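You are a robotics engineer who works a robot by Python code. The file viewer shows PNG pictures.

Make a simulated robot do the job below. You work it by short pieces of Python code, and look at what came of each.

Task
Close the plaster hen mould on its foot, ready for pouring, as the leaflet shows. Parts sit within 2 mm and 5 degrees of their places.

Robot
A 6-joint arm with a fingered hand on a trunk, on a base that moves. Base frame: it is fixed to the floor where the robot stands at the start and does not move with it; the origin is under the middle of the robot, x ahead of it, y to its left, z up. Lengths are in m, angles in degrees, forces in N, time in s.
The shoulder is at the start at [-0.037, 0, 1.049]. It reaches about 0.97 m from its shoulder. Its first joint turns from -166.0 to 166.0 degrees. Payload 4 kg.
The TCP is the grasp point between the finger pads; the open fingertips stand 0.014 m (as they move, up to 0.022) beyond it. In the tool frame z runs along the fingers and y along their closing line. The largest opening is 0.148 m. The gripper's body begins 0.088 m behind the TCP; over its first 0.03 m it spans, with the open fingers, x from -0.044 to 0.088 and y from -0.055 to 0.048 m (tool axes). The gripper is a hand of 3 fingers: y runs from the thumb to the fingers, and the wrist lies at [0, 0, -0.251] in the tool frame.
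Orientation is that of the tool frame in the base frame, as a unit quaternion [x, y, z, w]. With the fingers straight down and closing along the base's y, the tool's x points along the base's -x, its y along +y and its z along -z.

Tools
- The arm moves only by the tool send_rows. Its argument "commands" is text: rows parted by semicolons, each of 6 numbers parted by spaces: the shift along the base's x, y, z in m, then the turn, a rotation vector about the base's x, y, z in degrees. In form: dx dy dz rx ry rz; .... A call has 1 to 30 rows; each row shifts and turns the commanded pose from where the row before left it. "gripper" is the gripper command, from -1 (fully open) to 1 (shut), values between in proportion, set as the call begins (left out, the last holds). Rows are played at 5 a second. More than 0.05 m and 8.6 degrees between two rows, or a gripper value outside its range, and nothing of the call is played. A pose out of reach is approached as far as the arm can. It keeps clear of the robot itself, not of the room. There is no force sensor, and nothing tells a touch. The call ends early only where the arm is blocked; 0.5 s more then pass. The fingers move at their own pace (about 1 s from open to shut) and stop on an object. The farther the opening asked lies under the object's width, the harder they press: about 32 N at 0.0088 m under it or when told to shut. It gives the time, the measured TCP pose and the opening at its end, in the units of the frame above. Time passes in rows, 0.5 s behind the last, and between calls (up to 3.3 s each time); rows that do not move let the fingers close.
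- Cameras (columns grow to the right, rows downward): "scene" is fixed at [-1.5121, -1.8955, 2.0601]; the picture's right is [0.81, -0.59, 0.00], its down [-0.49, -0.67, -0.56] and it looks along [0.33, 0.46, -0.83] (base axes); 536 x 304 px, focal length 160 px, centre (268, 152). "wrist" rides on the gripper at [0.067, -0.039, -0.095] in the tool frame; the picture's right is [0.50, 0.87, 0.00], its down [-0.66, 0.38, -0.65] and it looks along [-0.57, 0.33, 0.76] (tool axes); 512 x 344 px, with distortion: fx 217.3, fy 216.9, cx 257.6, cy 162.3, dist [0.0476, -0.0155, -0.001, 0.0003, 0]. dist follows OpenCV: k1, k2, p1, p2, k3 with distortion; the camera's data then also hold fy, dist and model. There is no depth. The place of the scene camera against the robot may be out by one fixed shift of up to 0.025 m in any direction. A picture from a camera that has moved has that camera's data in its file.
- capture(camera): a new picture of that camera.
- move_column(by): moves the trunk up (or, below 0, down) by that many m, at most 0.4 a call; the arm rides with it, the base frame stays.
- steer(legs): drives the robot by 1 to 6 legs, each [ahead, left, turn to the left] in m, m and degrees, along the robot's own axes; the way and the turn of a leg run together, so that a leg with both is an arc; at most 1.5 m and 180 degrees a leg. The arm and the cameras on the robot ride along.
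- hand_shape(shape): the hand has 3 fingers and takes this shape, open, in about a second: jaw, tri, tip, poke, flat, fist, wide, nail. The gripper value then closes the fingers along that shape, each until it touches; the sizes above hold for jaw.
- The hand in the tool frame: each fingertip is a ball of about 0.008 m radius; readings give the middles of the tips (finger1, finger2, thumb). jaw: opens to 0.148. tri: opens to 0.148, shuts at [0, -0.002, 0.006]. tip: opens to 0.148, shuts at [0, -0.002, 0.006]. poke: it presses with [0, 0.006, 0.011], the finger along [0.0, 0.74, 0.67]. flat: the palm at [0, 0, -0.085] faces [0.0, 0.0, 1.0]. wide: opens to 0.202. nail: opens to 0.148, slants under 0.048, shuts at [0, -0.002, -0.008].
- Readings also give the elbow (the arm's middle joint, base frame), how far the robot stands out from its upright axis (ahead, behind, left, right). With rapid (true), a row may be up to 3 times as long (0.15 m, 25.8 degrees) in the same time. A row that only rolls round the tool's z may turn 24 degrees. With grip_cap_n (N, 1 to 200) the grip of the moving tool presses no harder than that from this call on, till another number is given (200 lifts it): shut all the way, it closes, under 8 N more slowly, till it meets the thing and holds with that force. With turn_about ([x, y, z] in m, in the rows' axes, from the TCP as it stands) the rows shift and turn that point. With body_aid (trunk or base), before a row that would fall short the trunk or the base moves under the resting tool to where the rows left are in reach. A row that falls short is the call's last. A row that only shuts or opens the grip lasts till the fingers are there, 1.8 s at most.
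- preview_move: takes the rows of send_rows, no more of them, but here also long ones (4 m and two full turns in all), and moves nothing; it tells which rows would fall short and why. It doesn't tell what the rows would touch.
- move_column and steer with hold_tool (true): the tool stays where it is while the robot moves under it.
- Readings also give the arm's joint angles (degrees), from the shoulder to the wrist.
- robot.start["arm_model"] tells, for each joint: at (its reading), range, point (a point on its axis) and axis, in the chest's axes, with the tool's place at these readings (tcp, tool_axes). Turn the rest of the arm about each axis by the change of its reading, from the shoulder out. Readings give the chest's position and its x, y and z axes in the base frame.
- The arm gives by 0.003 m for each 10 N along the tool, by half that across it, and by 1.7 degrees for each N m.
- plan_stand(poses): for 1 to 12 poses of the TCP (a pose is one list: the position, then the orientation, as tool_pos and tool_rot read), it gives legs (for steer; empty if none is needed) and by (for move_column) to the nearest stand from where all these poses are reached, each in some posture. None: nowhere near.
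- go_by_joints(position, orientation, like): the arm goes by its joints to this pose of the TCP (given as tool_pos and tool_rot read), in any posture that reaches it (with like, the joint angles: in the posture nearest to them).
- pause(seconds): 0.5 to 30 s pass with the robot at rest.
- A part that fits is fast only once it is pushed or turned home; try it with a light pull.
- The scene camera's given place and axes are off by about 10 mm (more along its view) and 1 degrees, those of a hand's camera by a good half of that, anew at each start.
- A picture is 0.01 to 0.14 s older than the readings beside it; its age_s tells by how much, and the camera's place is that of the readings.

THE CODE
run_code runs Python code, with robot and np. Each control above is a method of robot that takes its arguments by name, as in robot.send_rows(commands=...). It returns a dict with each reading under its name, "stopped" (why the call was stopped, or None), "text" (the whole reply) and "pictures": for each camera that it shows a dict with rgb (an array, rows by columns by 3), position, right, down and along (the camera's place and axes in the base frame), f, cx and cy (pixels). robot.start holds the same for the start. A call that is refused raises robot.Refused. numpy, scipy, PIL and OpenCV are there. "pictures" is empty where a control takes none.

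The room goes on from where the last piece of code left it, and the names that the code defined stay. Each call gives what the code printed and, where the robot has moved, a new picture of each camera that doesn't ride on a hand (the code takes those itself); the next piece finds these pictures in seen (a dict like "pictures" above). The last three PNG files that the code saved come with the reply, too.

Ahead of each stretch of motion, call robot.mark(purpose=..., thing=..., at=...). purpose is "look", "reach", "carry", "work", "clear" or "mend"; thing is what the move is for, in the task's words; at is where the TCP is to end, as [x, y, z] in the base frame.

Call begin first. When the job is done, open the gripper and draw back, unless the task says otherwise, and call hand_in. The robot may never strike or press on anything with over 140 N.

Request:
begin()

```text
The code runs in /workdir/runs/start0.
time_s: 0.0
tool_pos: [0.3022, 0.1684, 1.0825]
tool_rot: [0.0, 1.0, 0.001, 0.0]
finger_gap: 0.1478
shape: jaw
fingertips: [[0.0709, 0.0403, 0.0063], [-0.0719, 0.0409, 0.0057], [-0.0005, -0.0818, 0.0059]]
joint angles: [-30.8, -8.4, 0.0, 110.4, -5.6, 69.1, -57.6]
elbow: [0.0164, -0.0097, 1.4187]
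trunk travel left (down, up): [-0.2, 0.117]
robot x, y, heading: [-0.0005, 0.0016, -0.0]
stands out: [0.385, 0.309, 0.358, 0.26]
chest position: [-0.0672, 0.0004, 1.0538]
chest axes: [[0.9839, 0.0, -0.1789], [0.0, 1.0, 0.0], [0.1789, 0.0, 0.9839]]
at 0 s; pictures: scene
```

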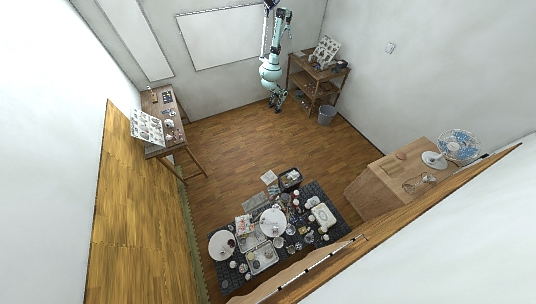

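```python
import numpy as np, cv2
from PIL import Image
print({k:v for k,v in robot.start.items() if k not in ('pictures',)})
sc=robot.start['pictures']['scene']
print({k:v for k,v in sc.items() if k!='rgb'})
Image.fromarray(sc['rgb']).resize((536*3,304*3),Image.LANCZOS).save('scene0.png')
r=robot.capture(camera='wrist')
w=r['pictures']['wrist']
print({k:v for k,v in w.items() if k!='rgb'})
Image.fromarray(w['rgb']).resize((1024,688),Image.LANCZOS).save('w0.png')
```

```text
{'stopped': None, 'text': 'time_s: 0.0\ntool_pos: [0.3022, 0.1684, 1.0825]\ntool_rot: [0.0, 1.0, 0.001, 0.0]\nfinger_gap: 0.1478\nshape: jaw\nfingertips: [[0.0709, 0.0403, 0.0063], [-0.0719, 0.0409, 0.0057], [-0.0005, -0.0818, 0.0059]]\njoint angles: [-30.8, -8.4, 0.0, 110.4, -5.6, 69.1, -57.6]\nelbow: [0.0164, -0.0097, 1.4187]\ntrunk travel left (down, up): [-0.2, 0.117]\nrobot x, y, heading: [-0.0005, 0.0016, -0.0]\nstands out: [0.385, 0.309, 0.358, 0.26]\nchest position: [-0.0672, 0.0004, 1.0538]\nchest axes: [[0.9839, 0.0, -0.1789], [0.0, 1.0, 0.0], [0.1789, 0.0, 0.9839]]', 'time_s': 0.0, 'tool_pos': [0.3022, 0.1684, 1.0825], 'tool_rot': [0.0, 1.0, 0.001, 0.0], 'finger_gap': 0.1478, 'shape': 'jaw', 'fingertips': [[0.0709, 0.0403, 0.0063], [-0.0719, 0.0409, 0.0057], [-0.0005, -0.0818, 0.0059]], 'joint angles': [-30.8, -8.4, 0.0, 110.4, -5.6, 69.1, -57.6], 'elbow': [0.0164, -0.0097, 1.4187], 'trunk travel left (down, up)': [-0.2, 0.117], 'robot x, y, heading': [-0.0005, 0.0016, -0.0], 'stands out': [0.385, 0.309, 0.358, 0.26], 'chest position': [-0.0672, 0.0004, 1.0538], 'chest axes': [[0.9839, 0.0, -0.1789], [0.0, 1.0, 0.0], [0.1789, 0.0, 0.9839]], 'arm_model': {'at': [-30.78, -8.38, 0.0, 110.44, -5.63, 69.15, -57.62], 'range': [[-164.0, 164.0], [-84.0, 118.0], [0.0, 0.0], [2.0, 147.0], [-164.0,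 164.0], [-115.0, 115.0], [-172.0, 172.0]], 'point': [[0.03, 0.0, -0.1675], [0.03, 0.0, 0.0], [0.0159, -0.0084, 0.1111], [0.0154, -0.0087, 0.3759], [0.1152, 0.0507, 0.39], [0.3126, 0.1683, 0.3409], [0.3252, 0.1683, 0.272]], 'axis': [[0.0, 0.0, -1.0], [-0.5117, 0.8591, 0.0], [0.0, 0.0, 0.0], [-0.5117, 0.8591, 0.0], [0.8402, 0.5004, -0.209], [-0.5269, 0.8445, -0.0959], [0.179, -0.0001, -0.9839]], 'slides': [False, False, False, False, False, False, False], 'tcp': [0.3575, 0.1683, 0.0943], 'tool_axes': [[-0.9839, 0.0001, -0.179], [0.0001, 1.0, 0.0], [0.179, -0.0001, -0.9839]]}}
{'position': array([-1.5121, -1.8955,  2.0601]), 'right': array([ 0.8075, -0.5899,  0.    ]), 'down': array([-0.4871, -0.6668, -0.5641]), 'along': array([ 0.3327,  0.4555, -0.8257]), 'f': 160.4, 'cx': 268.0, 'cy': 152.0, 'age_s': 0.078}
{'position': array([0.234 , 0.1292, 1.1782]), 'right': array([-4.997e-01,  8.662e-01,  7.000e-04]), 'down': array([0.655 , 0.3773, 0.6547]), 'along': array([ 0.5667,  0.3276, -0.7559]), 'f': 217.3, 'cx': 257.6, 'cy': 162.3, 'fy': 216.9, 'dist': array([ 0.0476, -0.0155, -0.001 ,  0.0003,  0.    ]), 'model': 'radial', 'age_s': 0.09}
at 0 s; pictures: scene0.png, w0.png
```

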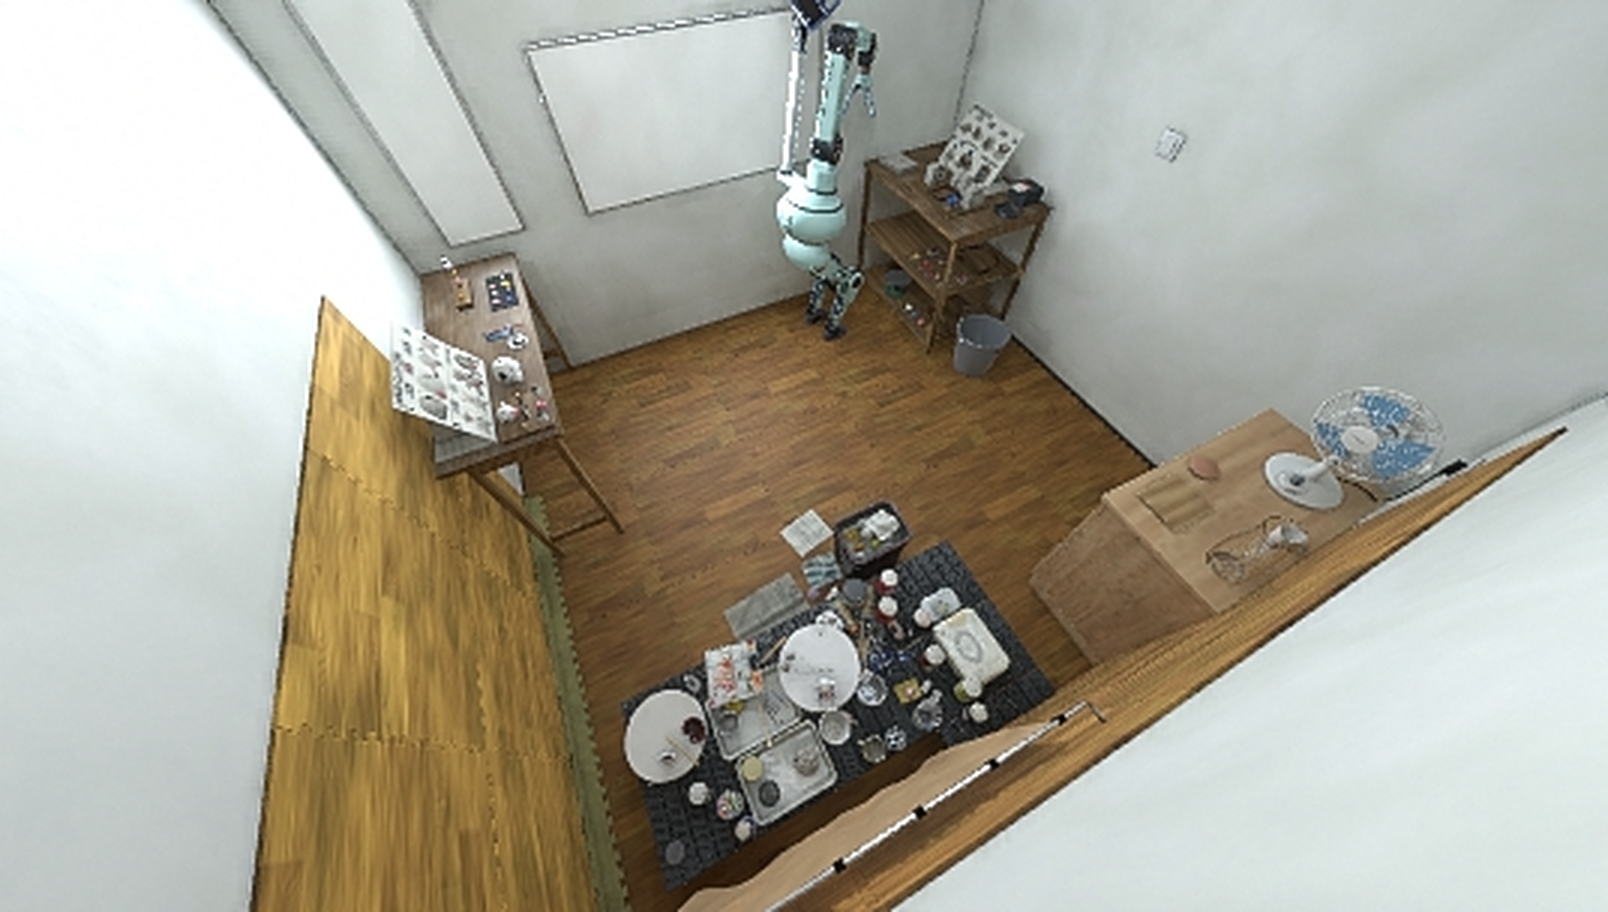

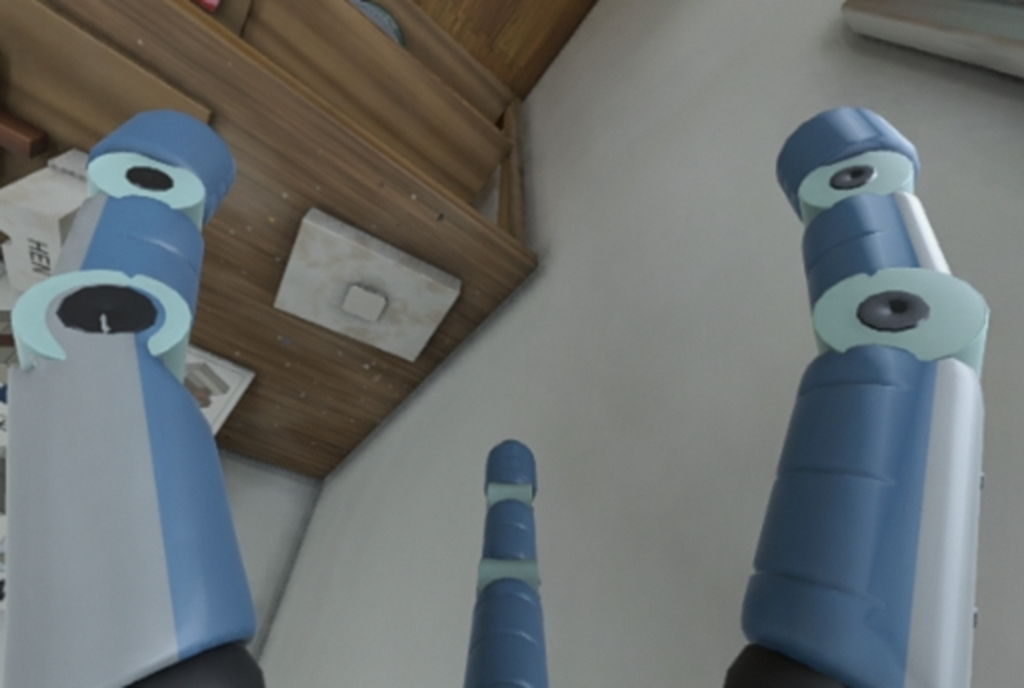

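```python
from scipy.spatial.transform import Rotation as R
def ray(c,u,v):
    if 'dist' in c:
        K=np.array([[c['f'],0,c['cx']],[0,c['fy'],c['cy']],[0,0,1]])
        x,y=cv2.undistortPoints(np.array([[[u,v]]],float),K,np.array(c['dist']))[0,0]
    else:
        x=(u-c['cx'])/c['f']; y=(v-c['cy'])/c['f']
    d=x*np.array(c['right'])+y*np.array(c['down'])+np.array(c['along'])
    return d/np.linalg.norm(d)
def onz(c,u,v,z):
    d=ray(c,u,v); p=np.array(c['position']); return p+d*(z-p[2])/d[2]
def proj(c,P):
    P=np.atleast_2d(np.array(P,float))-np.array(c['position'])
    X=np.stack([P@c['right'],P@c['down'],P@c['along']],1)
    x=X[:,0]/X[:,2]; y=X[:,1]/X[:,2]
    if 'dist' in c:
        k1,k2,p1,p2,k3=c['dist']; r2=x*x+y*y; g=1+k1*r2+k2*r2*r2+k3*r2**3
        xd=x*g+2*p1*x*y+p2*(r2+2*x*x); yd=y*g+p1*(r2+2*y*y)+2*p2*x*y
        return np.stack([c['f']*xd+c['cx'],c['fy']*yd+c['cy']],1)
    return np.stack([c['f']*x+c['cx'],c['f']*y+c['cy']],1)
def tri(obs):
    A=np.zeros((3,3));b=np.zeros(3)
    for c,u,v in obs:
        d=ray(c,u,v);M=np.eye(3)-np.outer(d,d);A+=M;b+=M@np.array(c['position'])
    P=np.linalg.solve(A,b)
    return P,[np.round(proj(c,P)[0]-[u,v],1) for c,u,v in obs]
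def crop(c,x0,y0,x1,y1,s,name):
    Image.fromarray(c['rgb'][y0:y1,x0:x1]).resize(((x1-x0)*s,(y1-y0)*s),Image.BICUBIC).save(name)
crop(sc,275,20,365,130,10,'sc_crop.png')
W={'w0':w}
print(tri([(w,537/2,263/2),(sc,868/3,162/3)]))
print(tri([(w,322/2,478/2),(sc,945/3,143/3)]))
for z in (0.7,0.75,0.8,0.85):
    print(z,[onz(sc,u/3,v/3,z).round(3) for u,v in [(868,162),(952,243),(1052,207)]], onz(w,537/2,263/2,z).round(3), onz(w,322/2,478/2,z).round(3))
print(onz(sc,930/3,352/3,0))
```

```text
(array([0.49516452, 0.28040345, 0.73154809]), [array([-10.8,   4.7]), array([-1.7,  0.3])])
(array([1.07850657, 0.1953511 , 0.72918302]), [array([ 1. , -2.5]), array([ 0.3, -0.6])])
0.7 [array([0.574, 0.322, 0.7  ]), array([ 0.369, -0.551,  0.7  ]), array([ 1.038, -0.63 ,  0.7  ])] [0.487 0.308 0.7  ] [1.155 0.201 0.7  ]
0.75 [array([0.497, 0.241, 0.75 ]), array([ 0.3  , -0.601,  0.75 ]), array([ 0.944, -0.677,  0.75 ])] [0.46  0.289 0.75 ] [1.058 0.193 0.75 ]
0.8 [array([0.42 , 0.159, 0.8  ]), array([ 0.231, -0.65 ,  0.8  ]), array([ 0.851, -0.723,  0.8  ])] [0.434 0.271 0.8  ] [0.962 0.186 0.8  ]
0.85 [array([0.344, 0.078, 0.85 ]), array([ 0.162, -0.7  ,  0.85 ]), array([ 0.757, -0.77 ,  0.85 ])] [0.408 0.252 0.85 ] [0.866 0.178 0.85 ]
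[ 0.38885557 -0.59246441  0.        ]
at 0 s; pictures: sc_crop.png
```

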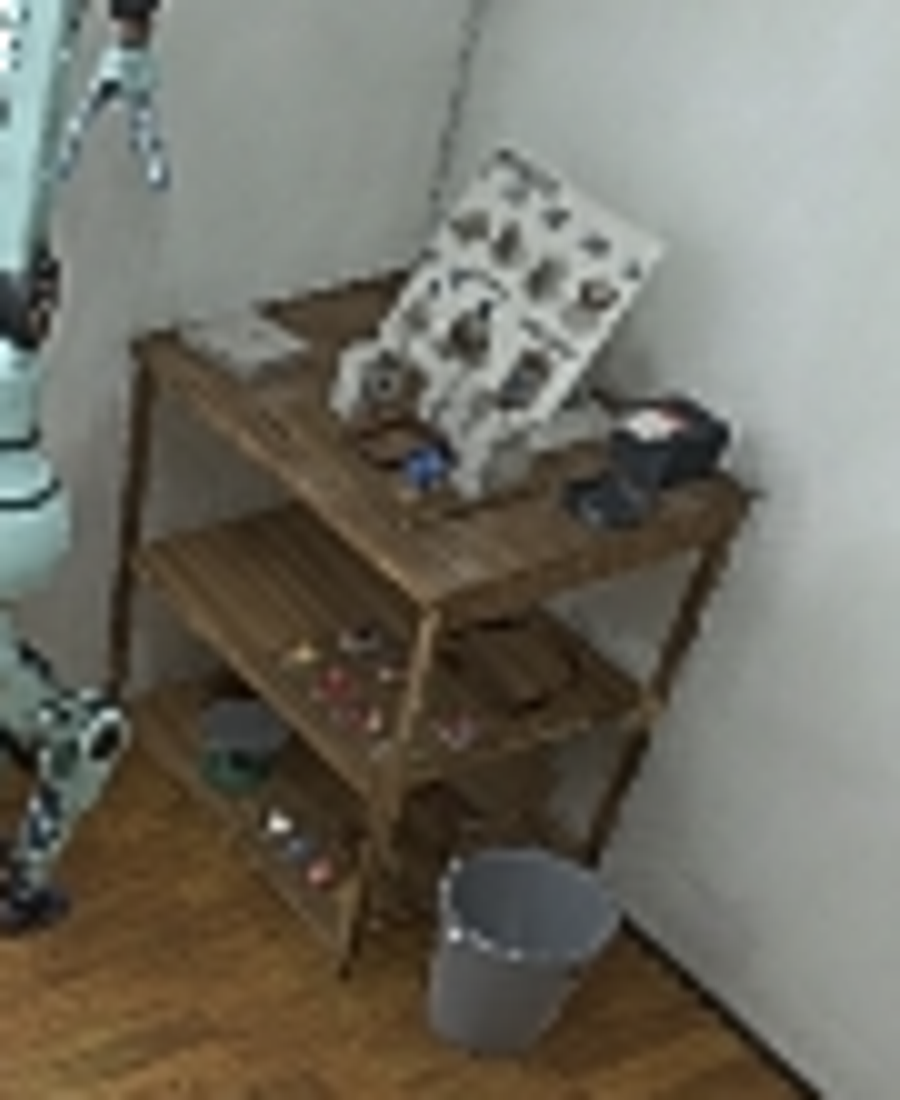

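```python
z=0.72
for n,(u,v) in dict(foot=(245,345),a=(375,400),b=(445,420),c=(490,470),blue=(425,470),dark=(600,505),lb=(530,450)).items():
    print(n,onz(sc,275+u/10,20+v/10,z+0.02).round(3))
print('foot',onz(w,366/2,300/2,z+0.03).round(3),'leaf',onz(w,255/2,372/2,z).round(3),'hen',onz(w,35/2,260/2,z+0.06).round(3))
for z_ in (0.9,0.95,1.0,1.05): print(z_,onz(sc,325,35,z_).round(3),onz(sc,341.5,44.5,z_).round(3))
import inspect
print([m for m in dir(robot) if not m.startswith('_')])
```

```text
foot [0.641 0.141 0.74 ]
a [ 0.686 -0.123  0.74 ]
b [ 0.731 -0.236  0.74 ]
c [ 0.675 -0.385  0.74 ]
blue [ 0.593 -0.325  0.74 ]
dark [ 0.735 -0.554  0.74 ]
lb [ 0.771 -0.38   0.74 ]
foot [0.612 0.135 0.75 ] leaf [0.857 0.034 0.72 ] hen [ 0.706 -0.176  0.78 ]
0.9 [1.218 0.155 0.9  ] [ 1.155 -0.257  0.9  ]
0.95 [1.101 0.067 0.95 ] [ 1.04  -0.328  0.95 ]
1.0 [ 0.983 -0.022  1.   ] [ 0.925 -0.399  1.   ]
1.05 [ 0.865 -0.11   1.05 ] [ 0.81  -0.469  1.05 ]
['Refused', 'start']
at 0 s; pictures: none, as the robot has not moved
```

```python
import pickle
R0=R.from_quat([0,1,0,0])
def rz(a): return R.from_euler('z',a,degrees=True)
def ry(a): return R.from_euler('y',a,degrees=True)
def rx(a): return R.from_euler('x',a,degrees=True)
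state={'p':np.array(robot.start['tool_pos']),'R':R.from_quat(robot.start['tool_rot'])}
last={}
def rows_for(wps,step=0.04,ang=7.5,p=None,Rr=None):
    p=state['p'].copy() if p is None else p; Rr=state['R'] if Rr is None else Rr
    rows=[]
    for wp in wps:
        q,Q=np.array(wp[0],float),wp[1]
        st=wp[2] if len(wp)>2 else step
        rv=(Q*Rr.inv()).as_rotvec(degrees=True)
        n=int(max(1,np.ceil(np.linalg.norm(q-p)/st-1e-9),np.ceil(np.linalg.norm(rv)/ang-1e-9)))
        for i in range(n): rows.append(np.r_[(q-p)/n,rv/n])
        p,Rr=q,Q
    return rows,p,Rr
def fmt(rows): return '; '.join(' '.join('%.5f'%x for x in r) for r in rows)
def report(r):
    last['r']=r
    print('t',r['time_s'],'pos',r['tool_pos'],'rot',r['tool_rot'],'gap',r['finger_gap'],'stopped',r['stopped'],'J',r['joint angles'])
def move(wps,gripper=None,step=0.04,ang=7.5,extra=0,**kw):
    rows,p,Rr=rows_for(wps,step,ang)
    rows+= [np.zeros(6)]*extra
    for i in range(0,len(rows),30):
        a=dict(commands=fmt(rows[i:i+30]),**kw)
        if gripper is not None: a['gripper']=gripper
        r=robot.send_rows(**a)
        if r['stopped']: break
    report(r)
    e=np.array(r['tool_pos'])-p; er=(R.from_quat(r['tool_rot'])*Rr.inv()).as_rotvec(degrees=True)
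    print('err mm',(e*1000).round(1),'deg',er.round(2))
    if r['stopped']:
        print(r['text']); state['p']=np.array(r['tool_pos']); state['R']=R.from_quat(r['tool_rot'])
    else: state['p'],state['R']=p,Rr
    return r
def preview(wps,**k):
    rows,p,Rr=rows_for(wps,step=0.15,ang=25,**k)
    r=robot.preview_move(commands=fmt(rows)); print(r['text']); return r
def snap(name,s=2,flip=True):
    r=robot.capture(camera='wrist'); c=r['pictures']['wrist']; 
    c['tool_pos']=np.array(r['tool_pos']); c['tool_rot']=np.array(r['tool_rot']); c['tips']=r.get('fingertips'); W[name]=c
    im=Image.fromarray(c['rgb']).resize((512*s,344*s),Image.BICUBIC)
    if flip: im=im.rotate(180)
    im.save(name+'.png'); return c
Q=rz(-7)*ry(-10)*rz(-30)*R0
camoff=np.array([0.067,-0.039,-0.095])
p=np.array([0.50,-0.15,1.07])-Q.apply(camoff)
print(p)
preview([(p,Q)])
```

```text
[ 0.592184   -0.16104172  0.98990511]
every row is in reach
fingertips at the last pose, as now bent (base frame): [[0.562, -0.086, 0.977], [0.673, -0.171, 0.998], [0.544, -0.227, 0.977]]
at 0 s; pictures: scene
```

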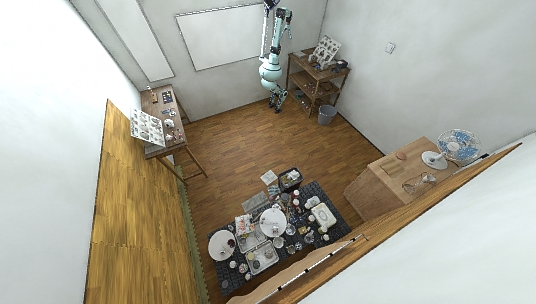

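```python
robot.mark(purpose='look',thing='leaflet and mould parts',at=p.tolist())
move([(p,Q)])
c=snap('w1',3)
```

```text
t 2.9 pos [0.5936, -0.161, 0.9916] rot [0.315, 0.945, 0.017, 0.083] gap 0.1478 stopped None J [16.0, 29.9, 0.0, 68.5, 4.8, 62.0, -70.5]
err mm [1.4 0.  1.7] deg [0.04 0.27 0.13]
Traceback (most recent call last):
  File "code5", line 4, in <module>
    c=snap('w1',3)
  File "code4", line 44, in snap
    c['tool_pos']=np.array(r['tool_pos']); c['tool_rot']=np.array(r['tool_rot']); c['tips']=r.get('fingertips'); W[name]=c
                           ~^^^^^^^^^^^^
KeyError: 'tool_pos'
at 3 s; pictures: scene
```

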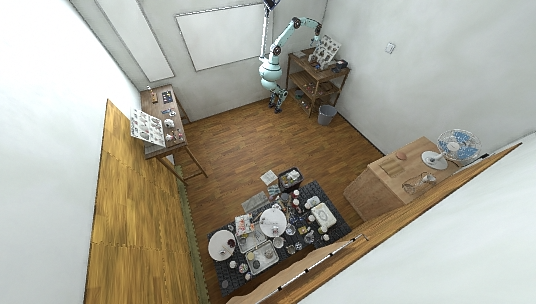

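```python
def snap(name,s=3,flip=True,n=1):
    ims=[]
    for i in range(n):
        r=robot.capture(camera='wrist'); c=r['pictures']['wrist']; ims.append(c['rgb'].astype(float))
    c['rgb']=np.clip(np.mean(ims,0)+.5,0,255).astype(np.uint8)
    lr=last['r']
    c['tool_pos']=np.array(lr['tool_pos']); c['tool_rot']=np.array(lr['tool_rot']); c['tips']=lr.get('fingertips'); W[name]=c
    im=Image.fromarray(c['rgb']).resize((512*s,344*s),Image.BICUBIC)
    if flip: im=im.rotate(180)
    im.save(name+'.png'); return c
c=snap('w1',3)
```

```text
at 3 s; pictures: w1.png
```

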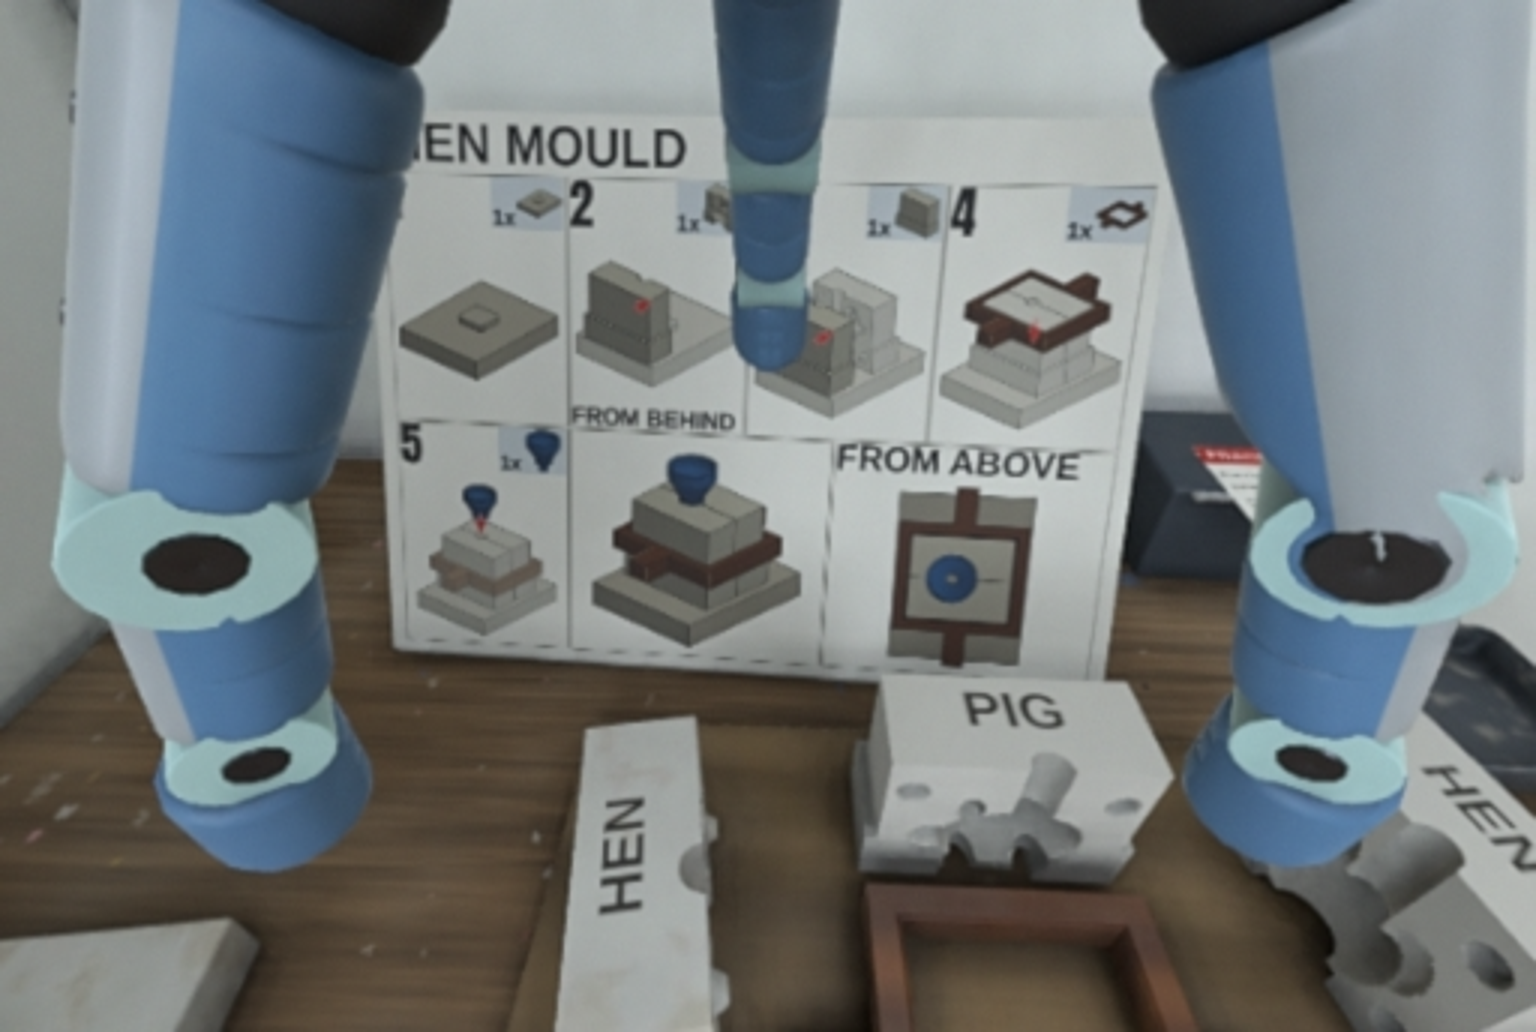

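```python
c=snap('w1',3,n=8)
def fcrop(c,x0,y0,x1,y1,s,name,grid=None,gamma=1.0):
    # coords in flipped picture at scale 1
    im=np.ascontiguousarray(c['rgb'][::-1,::-1])
    if gamma!=1.0: im=(255*(im/255.)**gamma).astype(np.uint8)
    Image.fromarray(im[y0:y1,x0:x1]).resize(((x1-x0)*s,(y1-y0)*s),Image.LANCZOS).save(name)
fcrop(c,125,50,260,150,10,'a.png'); fcrop(c,240,50,390,150,10,'b.png'); fcrop(c,125,135,385,230,6,'c.png')
```

```text
at 3 s; pictures: a.png, b.png, c.png
```

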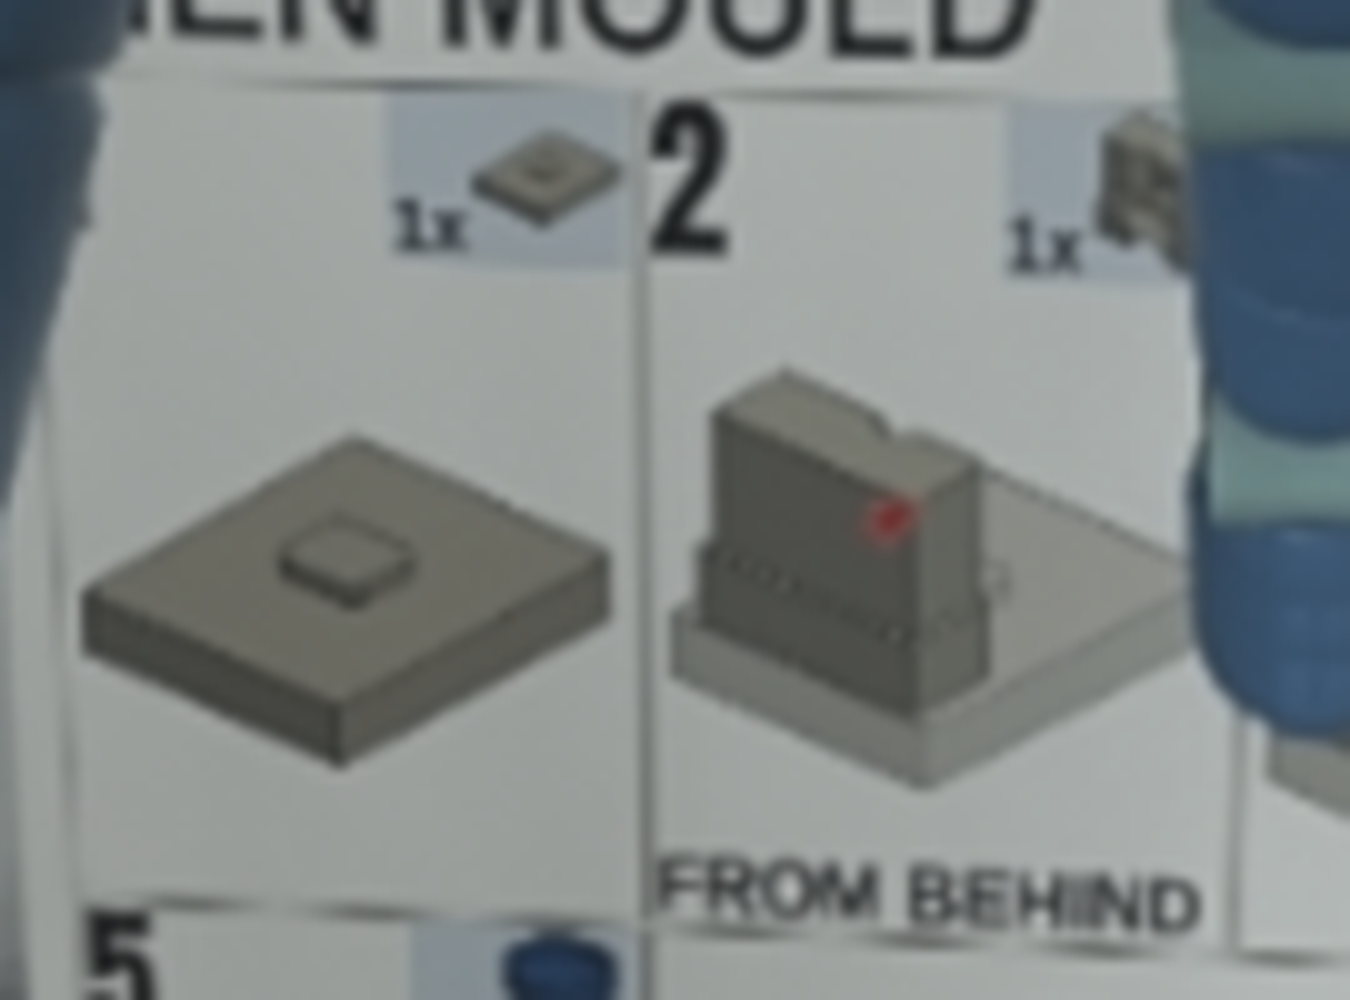

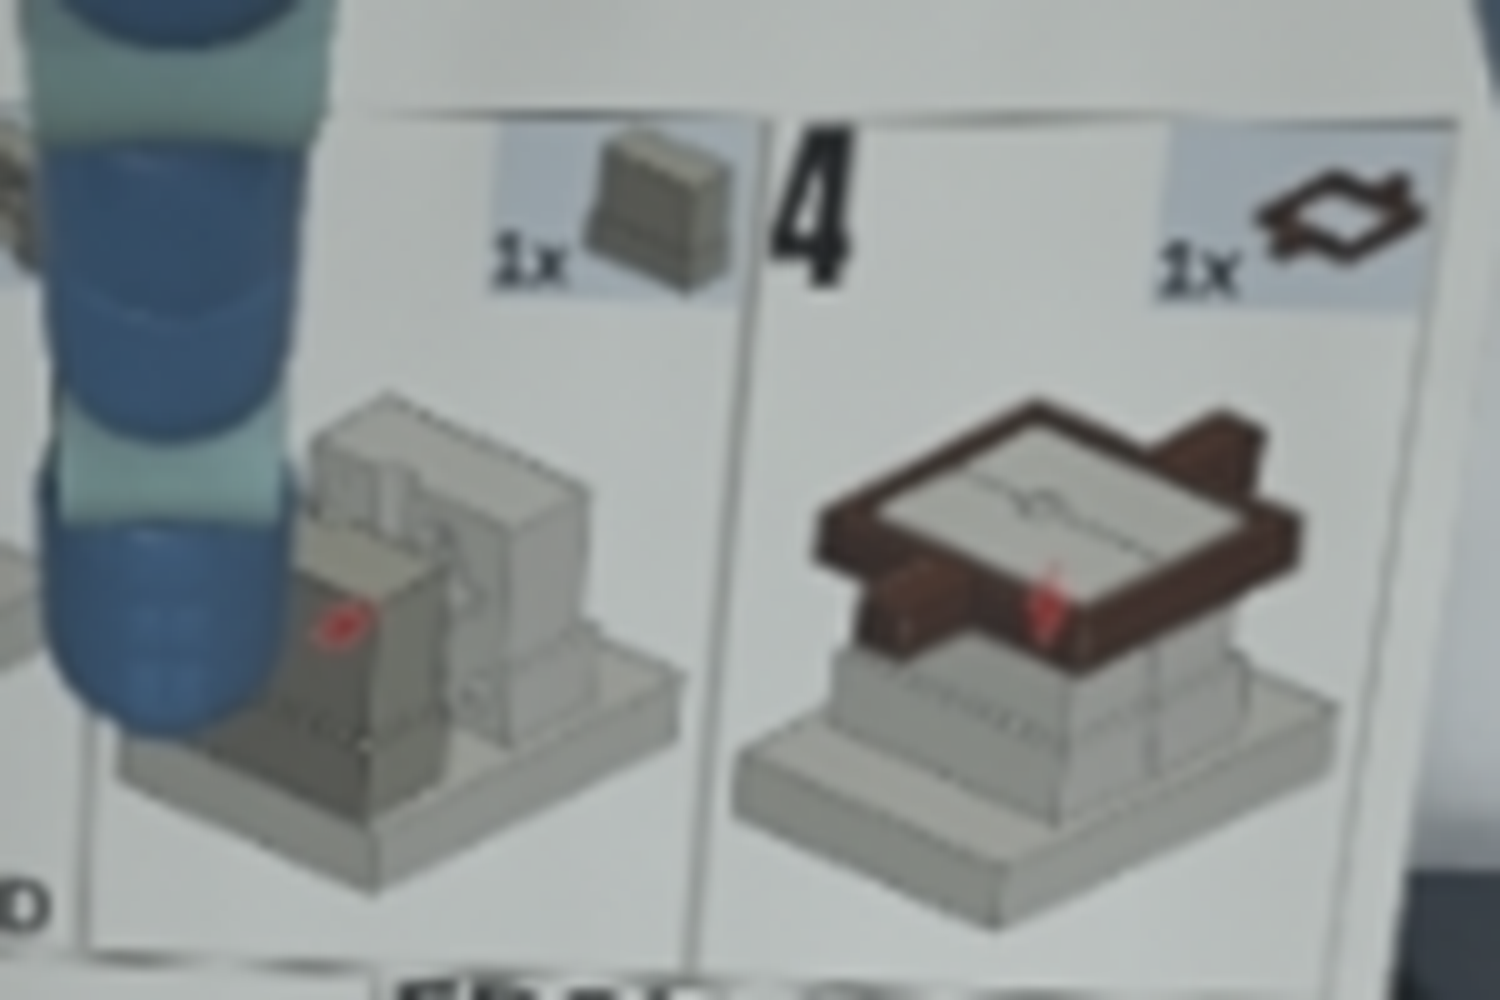

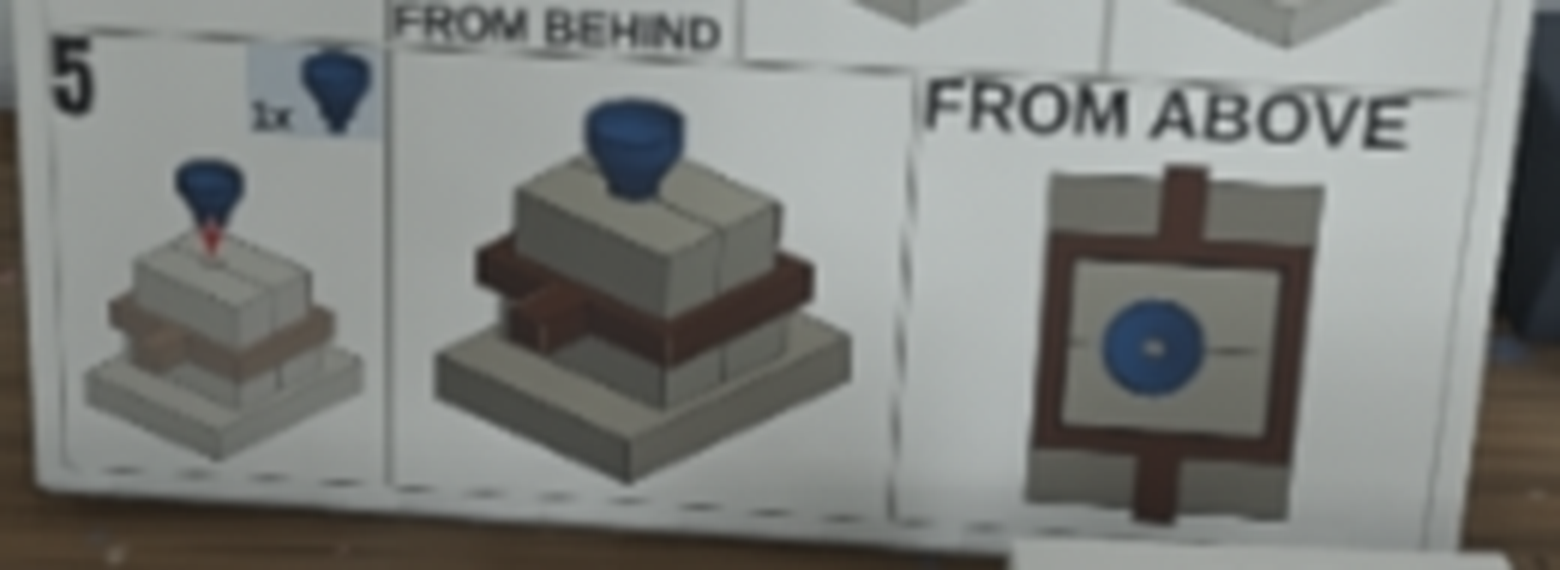

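```python
fcrop(c,160,215,512,344,4,'a.png',gamma=0.8)
im=c['rgb'][::-1,::-1][80:145,245:315].astype(float)
im=np.clip((im-80)/(190-80),0,1)*255
im2=c['rgb'][::-1,::-1][55:85,220:250].astype(float); im2=np.clip((im2-40)/(170-40),0,1)*255
a=Image.fromarray(im.astype(np.uint8)).resize((70*14,65*14),Image.LANCZOS); b=Image.fromarray(im2.astype(np.uint8)).resize((30*16,30*16),Image.LANCZOS)
o=Image.new('RGB',(70*14+480,65*14)); o.paste(a,(0,0)); o.paste(b,(70*14,0)); o.save('b.png')
fcrop(W['w0'],270,150,400,260,10,'c.png')
def F(u,v,s=3,x0=0,y0=0): return (511-((u+0.5)/s-0.5+x0), 343-((v+0.5)/s-0.5+y0))
P,e=tri([(W['w1'],*F(225,918)),(W['w0'],274/2,305/2)]);print(P,e)
P,e=tri([(W['w1'],*F(392,650)),(W['w0'],255/2,372/2)]);print(P,e)
```

```text
[0.63737468 0.04738935 0.78707161] [array([0.2, 0.5]), array([-0. , -0.3])]
[0.79929363 0.04235007 0.76186033] [array([0.1, 0.3]), array([ 0. , -0.2])]
at 3 s; pictures: a.png, b.png, c.png
```

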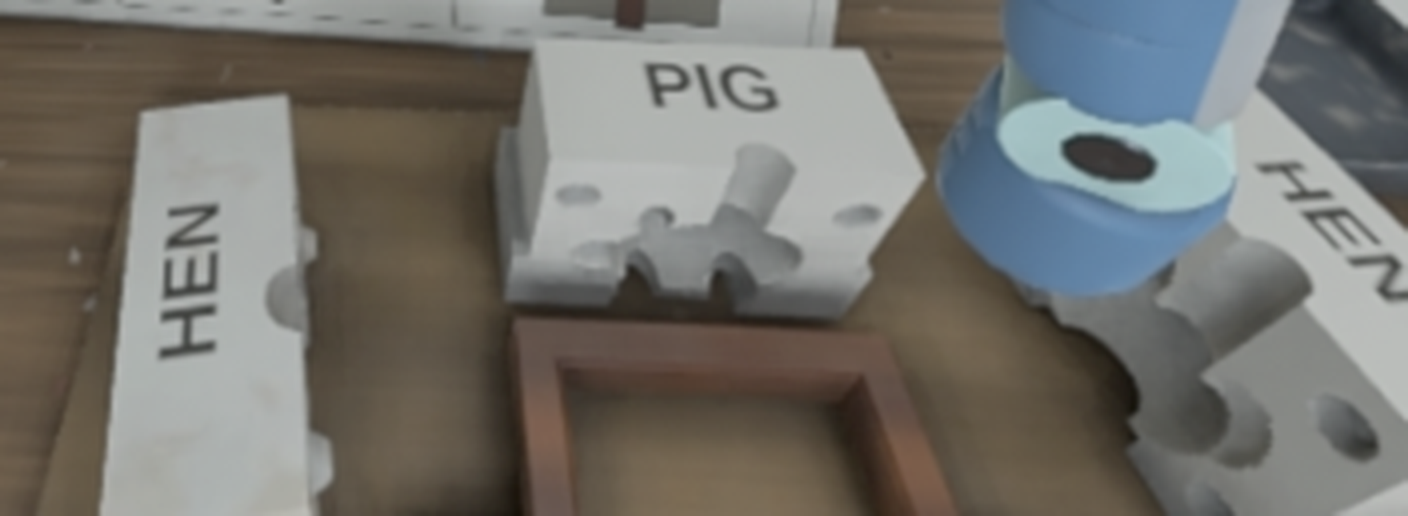

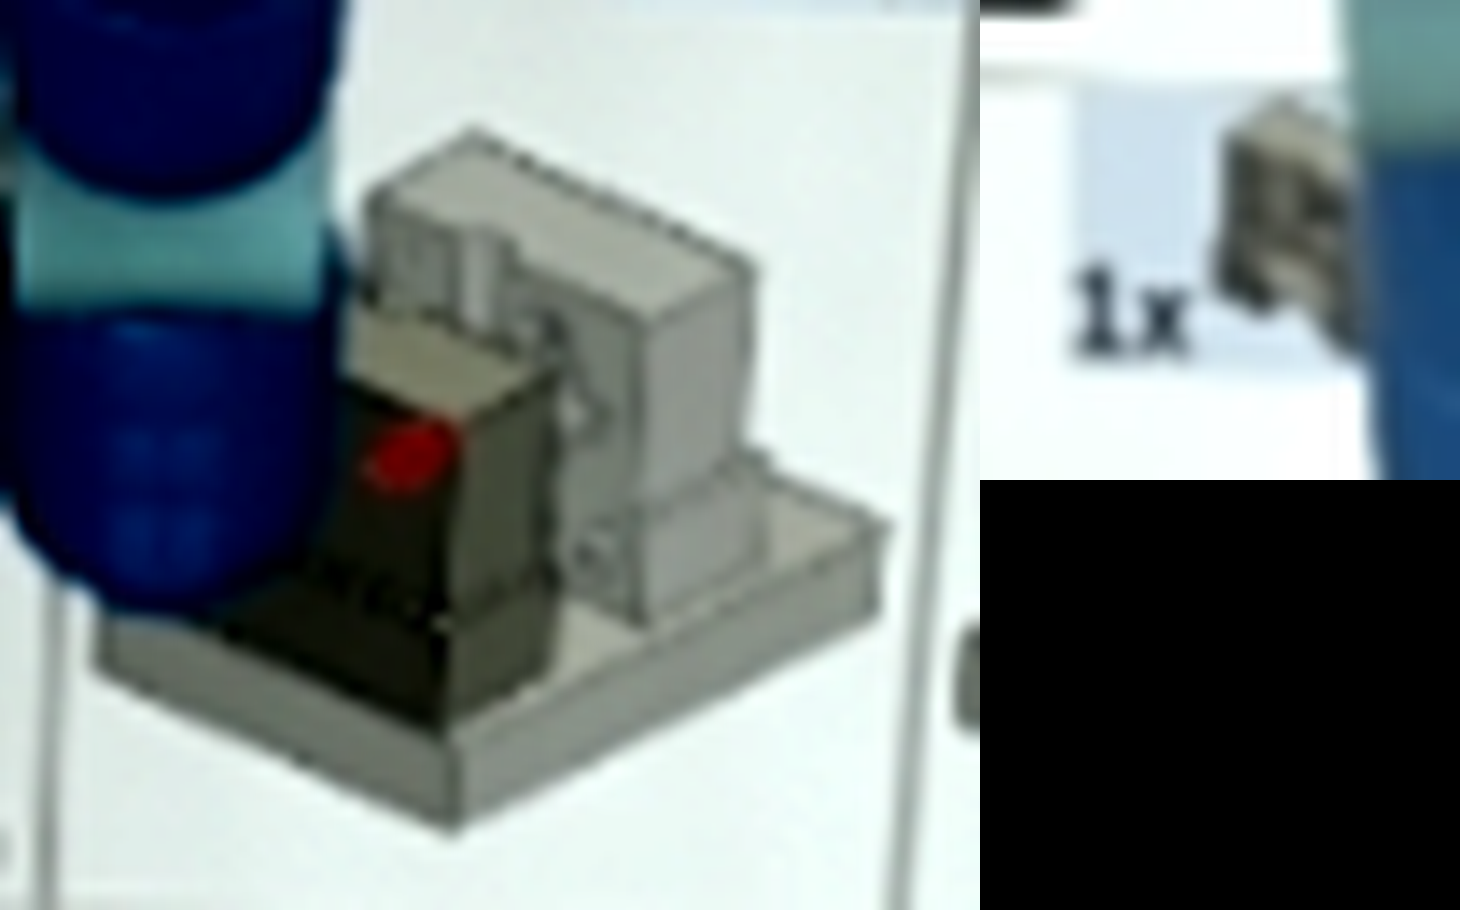

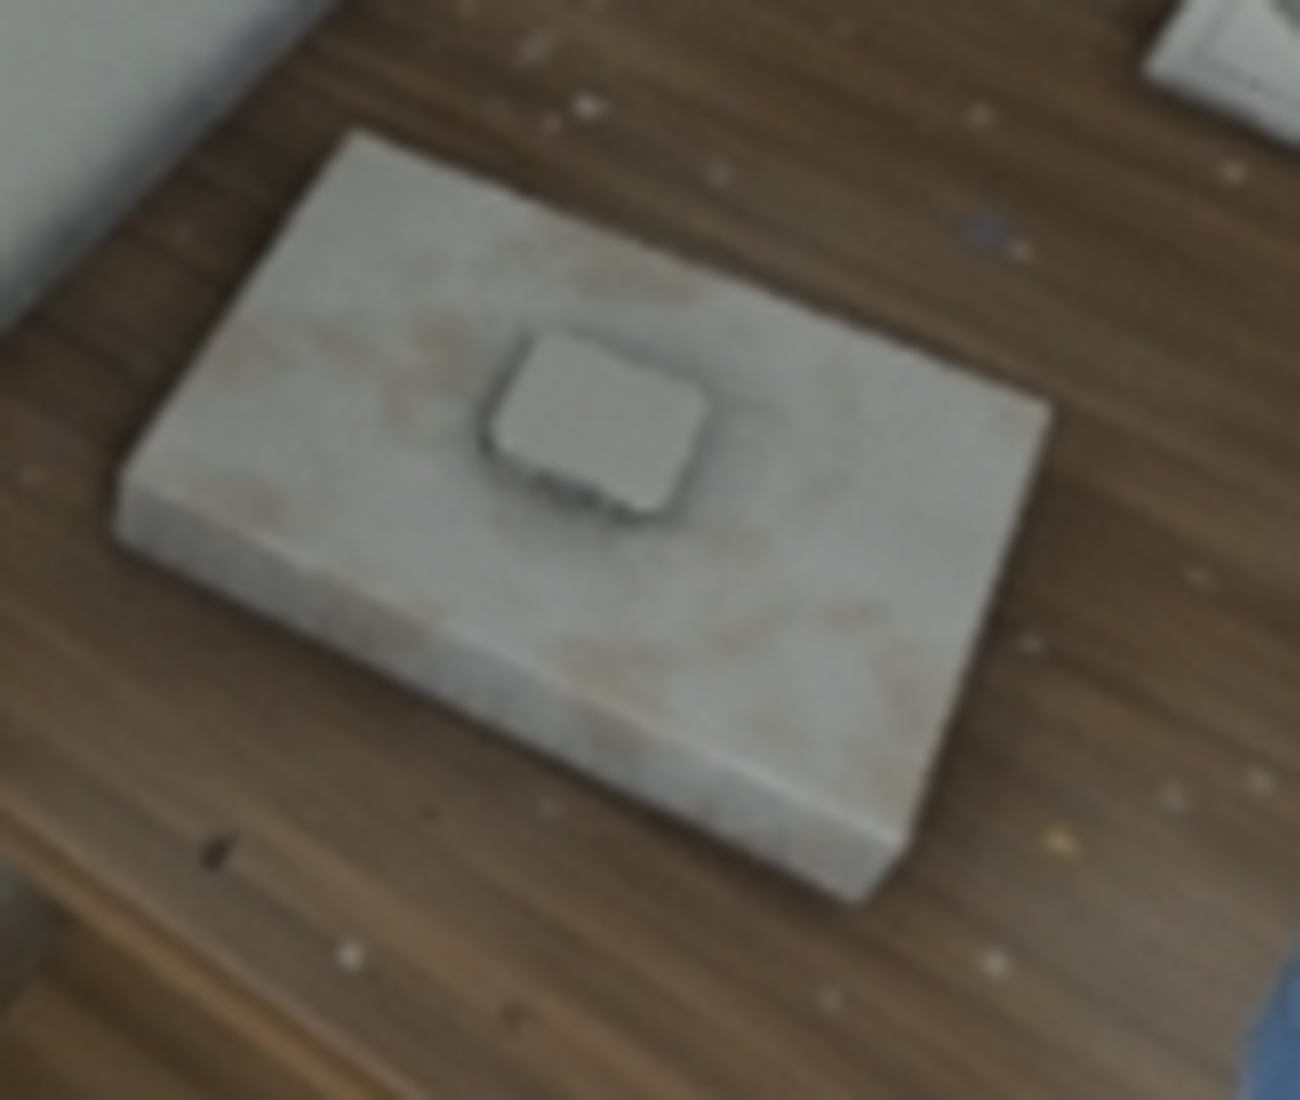

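```python
fcrop(W['w0'],440,170,512,280,10,'a.png')
w0=W['w0'];w1=W['w1']
ft=[onz(w0,*F(u,v,10,270,150),0.786) for u,v in [(357,128),(1052,405),(905,845),(122,478)]]
print(np.round(ft,4)); print([np.linalg.norm(ft[i]-ft[(i+1)%4]).round(4) for i in range(4)])
bs=[onz(w0,*F(u,v,10,270,150),0.794) for u,v in [(540,328),(715,392),(660,520),(485,440)]]
print(np.round(bs,4))
for z in (0.83,0.84,0.85):
    print(z,[onz(w1,*F(u,v),z).round(3) for u,v in [(586,730),(695,716),(715,1030),(560,1030),(700,868)]])
```

```text
[[0.6487 0.215  0.786 ]
 [0.6415 0.0462 0.786 ]
 [0.5126 0.0505 0.786 ]
 [0.517  0.2196 0.786 ]]
[np.float64(0.169), np.float64(0.129), np.float64(0.1692), np.float64(0.1318)]
[[0.5987 0.1526 0.794 ]
 [0.5998 0.1129 0.794 ]
 [0.5588 0.1134 0.794 ]
 [0.5609 0.1527 0.794 ]]
0.83 [array([ 0.675, -0.096,  0.83 ]), array([ 0.677, -0.143,  0.83 ]), array([ 0.563, -0.145,  0.83 ]), array([ 0.569, -0.098,  0.83 ]), array([ 0.611, -0.142,  0.83 ])]
0.84 [array([ 0.668, -0.099,  0.84 ]), array([ 0.669, -0.143,  0.84 ]), array([ 0.561, -0.145,  0.84 ]), array([ 0.567, -0.1  ,  0.84 ]), array([ 0.607, -0.143,  0.84 ])]
0.85 [array([ 0.661, -0.101,  0.85 ]), array([ 0.662, -0.144,  0.85 ]), array([ 0.558, -0.145,  0.85 ]), array([ 0.564, -0.103,  0.85 ]), array([ 0.602, -0.143,  0.85 ])]
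at 3 s; pictures: a.png
```

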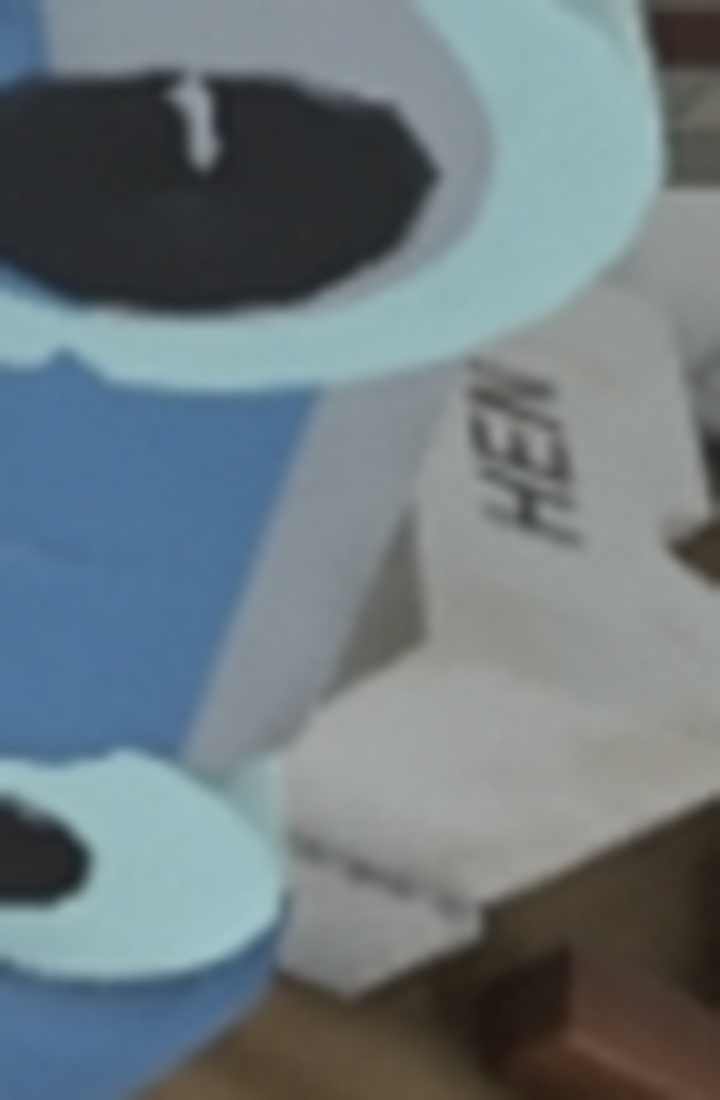

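```python
print(tri([(w0,*F(578,543,10,440,170)),(w1,*F(216,354,4,160,215))]))
print(tri([(w0,*F(488,523,10,440,170)),(w1,*F(160,358,4,160,215))]))
print(tri([(w0,*F(552,368,10,440,170)),(w1,*F(219,204,4,160,215))]))
for z in (0.86,0.87,0.88):
    print(z,[onz(w1,*F(u,v),z).round(3) for u,v in [(586,730),(695,716),(715,1030),(560,1030),(700,868)]],[onz(w0,*F(u,v,10,440,170),z).round(3) for u,v in [(428,645),(590,700)]])
    print('  pig',[onz(w1,*F(u,v),z).round(3) for u,v in [(882,675),(1128,682),(1172,776),(892,757)]])
    print('  hen2',[onz(w1,*F(u,v),z).round(3) for u,v in [(1420,712),(1462,860),(1535,960),(1400,810)]])
```

```text
(array([ 0.59224604, -0.12307067,  0.85431979]), [array([-0.9, -1.7]), array([1.8, 2.5])])
(array([ 0.5920435 , -0.11108387,  0.85353509]), [array([-0.4, -0.8]), array([0.8, 1.2])])
(array([ 0.62994334, -0.12264711,  0.85492747]), [array([-0.7, -2.1]), array([1.9, 2.8])])
0.86 [array([ 0.654, -0.103,  0.86 ]), array([ 0.655, -0.144,  0.86 ]), array([ 0.556, -0.145,  0.86 ]), array([ 0.561, -0.105,  0.86 ]), array([ 0.598, -0.143,  0.86 ])] [array([ 0.555, -0.096,  0.86 ]), array([ 0.557, -0.116,  0.86 ])]
  pig [array([ 0.666, -0.221,  0.86 ]), array([ 0.651, -0.318,  0.86 ]), array([ 0.611, -0.31 ,  0.86 ]), array([ 0.629, -0.215,  0.86 ])]
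  hen2 [array([ 0.626, -0.419,  0.86 ]), array([ 0.574, -0.383,  0.86 ]), array([ 0.546, -0.377,  0.86 ]), array([ 0.591, -0.378,  0.86 ])]
0.87 [array([ 0.646, -0.105,  0.87 ]), array([ 0.648, -0.144,  0.87 ]), array([ 0.553, -0.146,  0.87 ]), array([ 0.558, -0.107,  0.87 ]), array([ 0.593, -0.144,  0.87 ])] [array([ 0.545, -0.089,  0.87 ]), array([ 0.547, -0.108,  0.87 ])]
  pig [array([ 0.658, -0.218,  0.87 ]), array([ 0.644, -0.31 ,  0.87 ]), array([ 0.605, -0.303,  0.87 ]), array([ 0.623, -0.212,  0.87 ])]
  hen2 [array([ 0.62 , -0.407,  0.87 ]), array([ 0.57 , -0.372,  0.87 ]), array([ 0.544, -0.367,  0.87 ]), array([ 0.587, -0.367,  0.87 ])]
0.88 [array([ 0.639, -0.108,  0.88 ]), array([ 0.64 , -0.145,  0.88 ]), array([ 0.55 , -0.146,  0.88 ]), array([ 0.555, -0.109,  0.88 ]), array([ 0.588, -0.144,  0.88 ])] [array([ 0.535, -0.082,  0.88 ]), array([ 0.536, -0.101,  0.88 ])]
  pig [array([ 0.65 , -0.214,  0.88 ]), array([ 0.637, -0.302,  0.88 ]), array([ 0.6  , -0.295,  0.88 ]), array([ 0.617, -0.209,  0.88 ])]
  hen2 [array([ 0.614, -0.394,  0.88 ]), array([ 0.567, -0.361,  0.88 ]), array([ 0.542, -0.356,  0.88 ]), array([ 0.583, -0.356,  0.88 ])]
at 3 s; pictures: none, as the robot has not moved
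```

```python
p=np.array([0.575,-0.195,0.96])
robot.mark(purpose='reach',thing='first hen mould half (with keys)',at=[0.61,-0.113,0.84])
move([(p,rz(0)*R0)])
c=snap('w2',3,n=6)
```

```text
t 4.5 pos [0.5744, -0.1942, 0.9601] rot [0.0, 1.0, 0.0, -0.002] gap 0.1478 stopped None J [18.7, 37.5, 0.0, 59.5, 3.4, 73.4, -109.4]
err mm [-0.6  0.8  0.1] deg [0.   0.23 0.  ]
at 5 s; pictures: scene, w2.png
```

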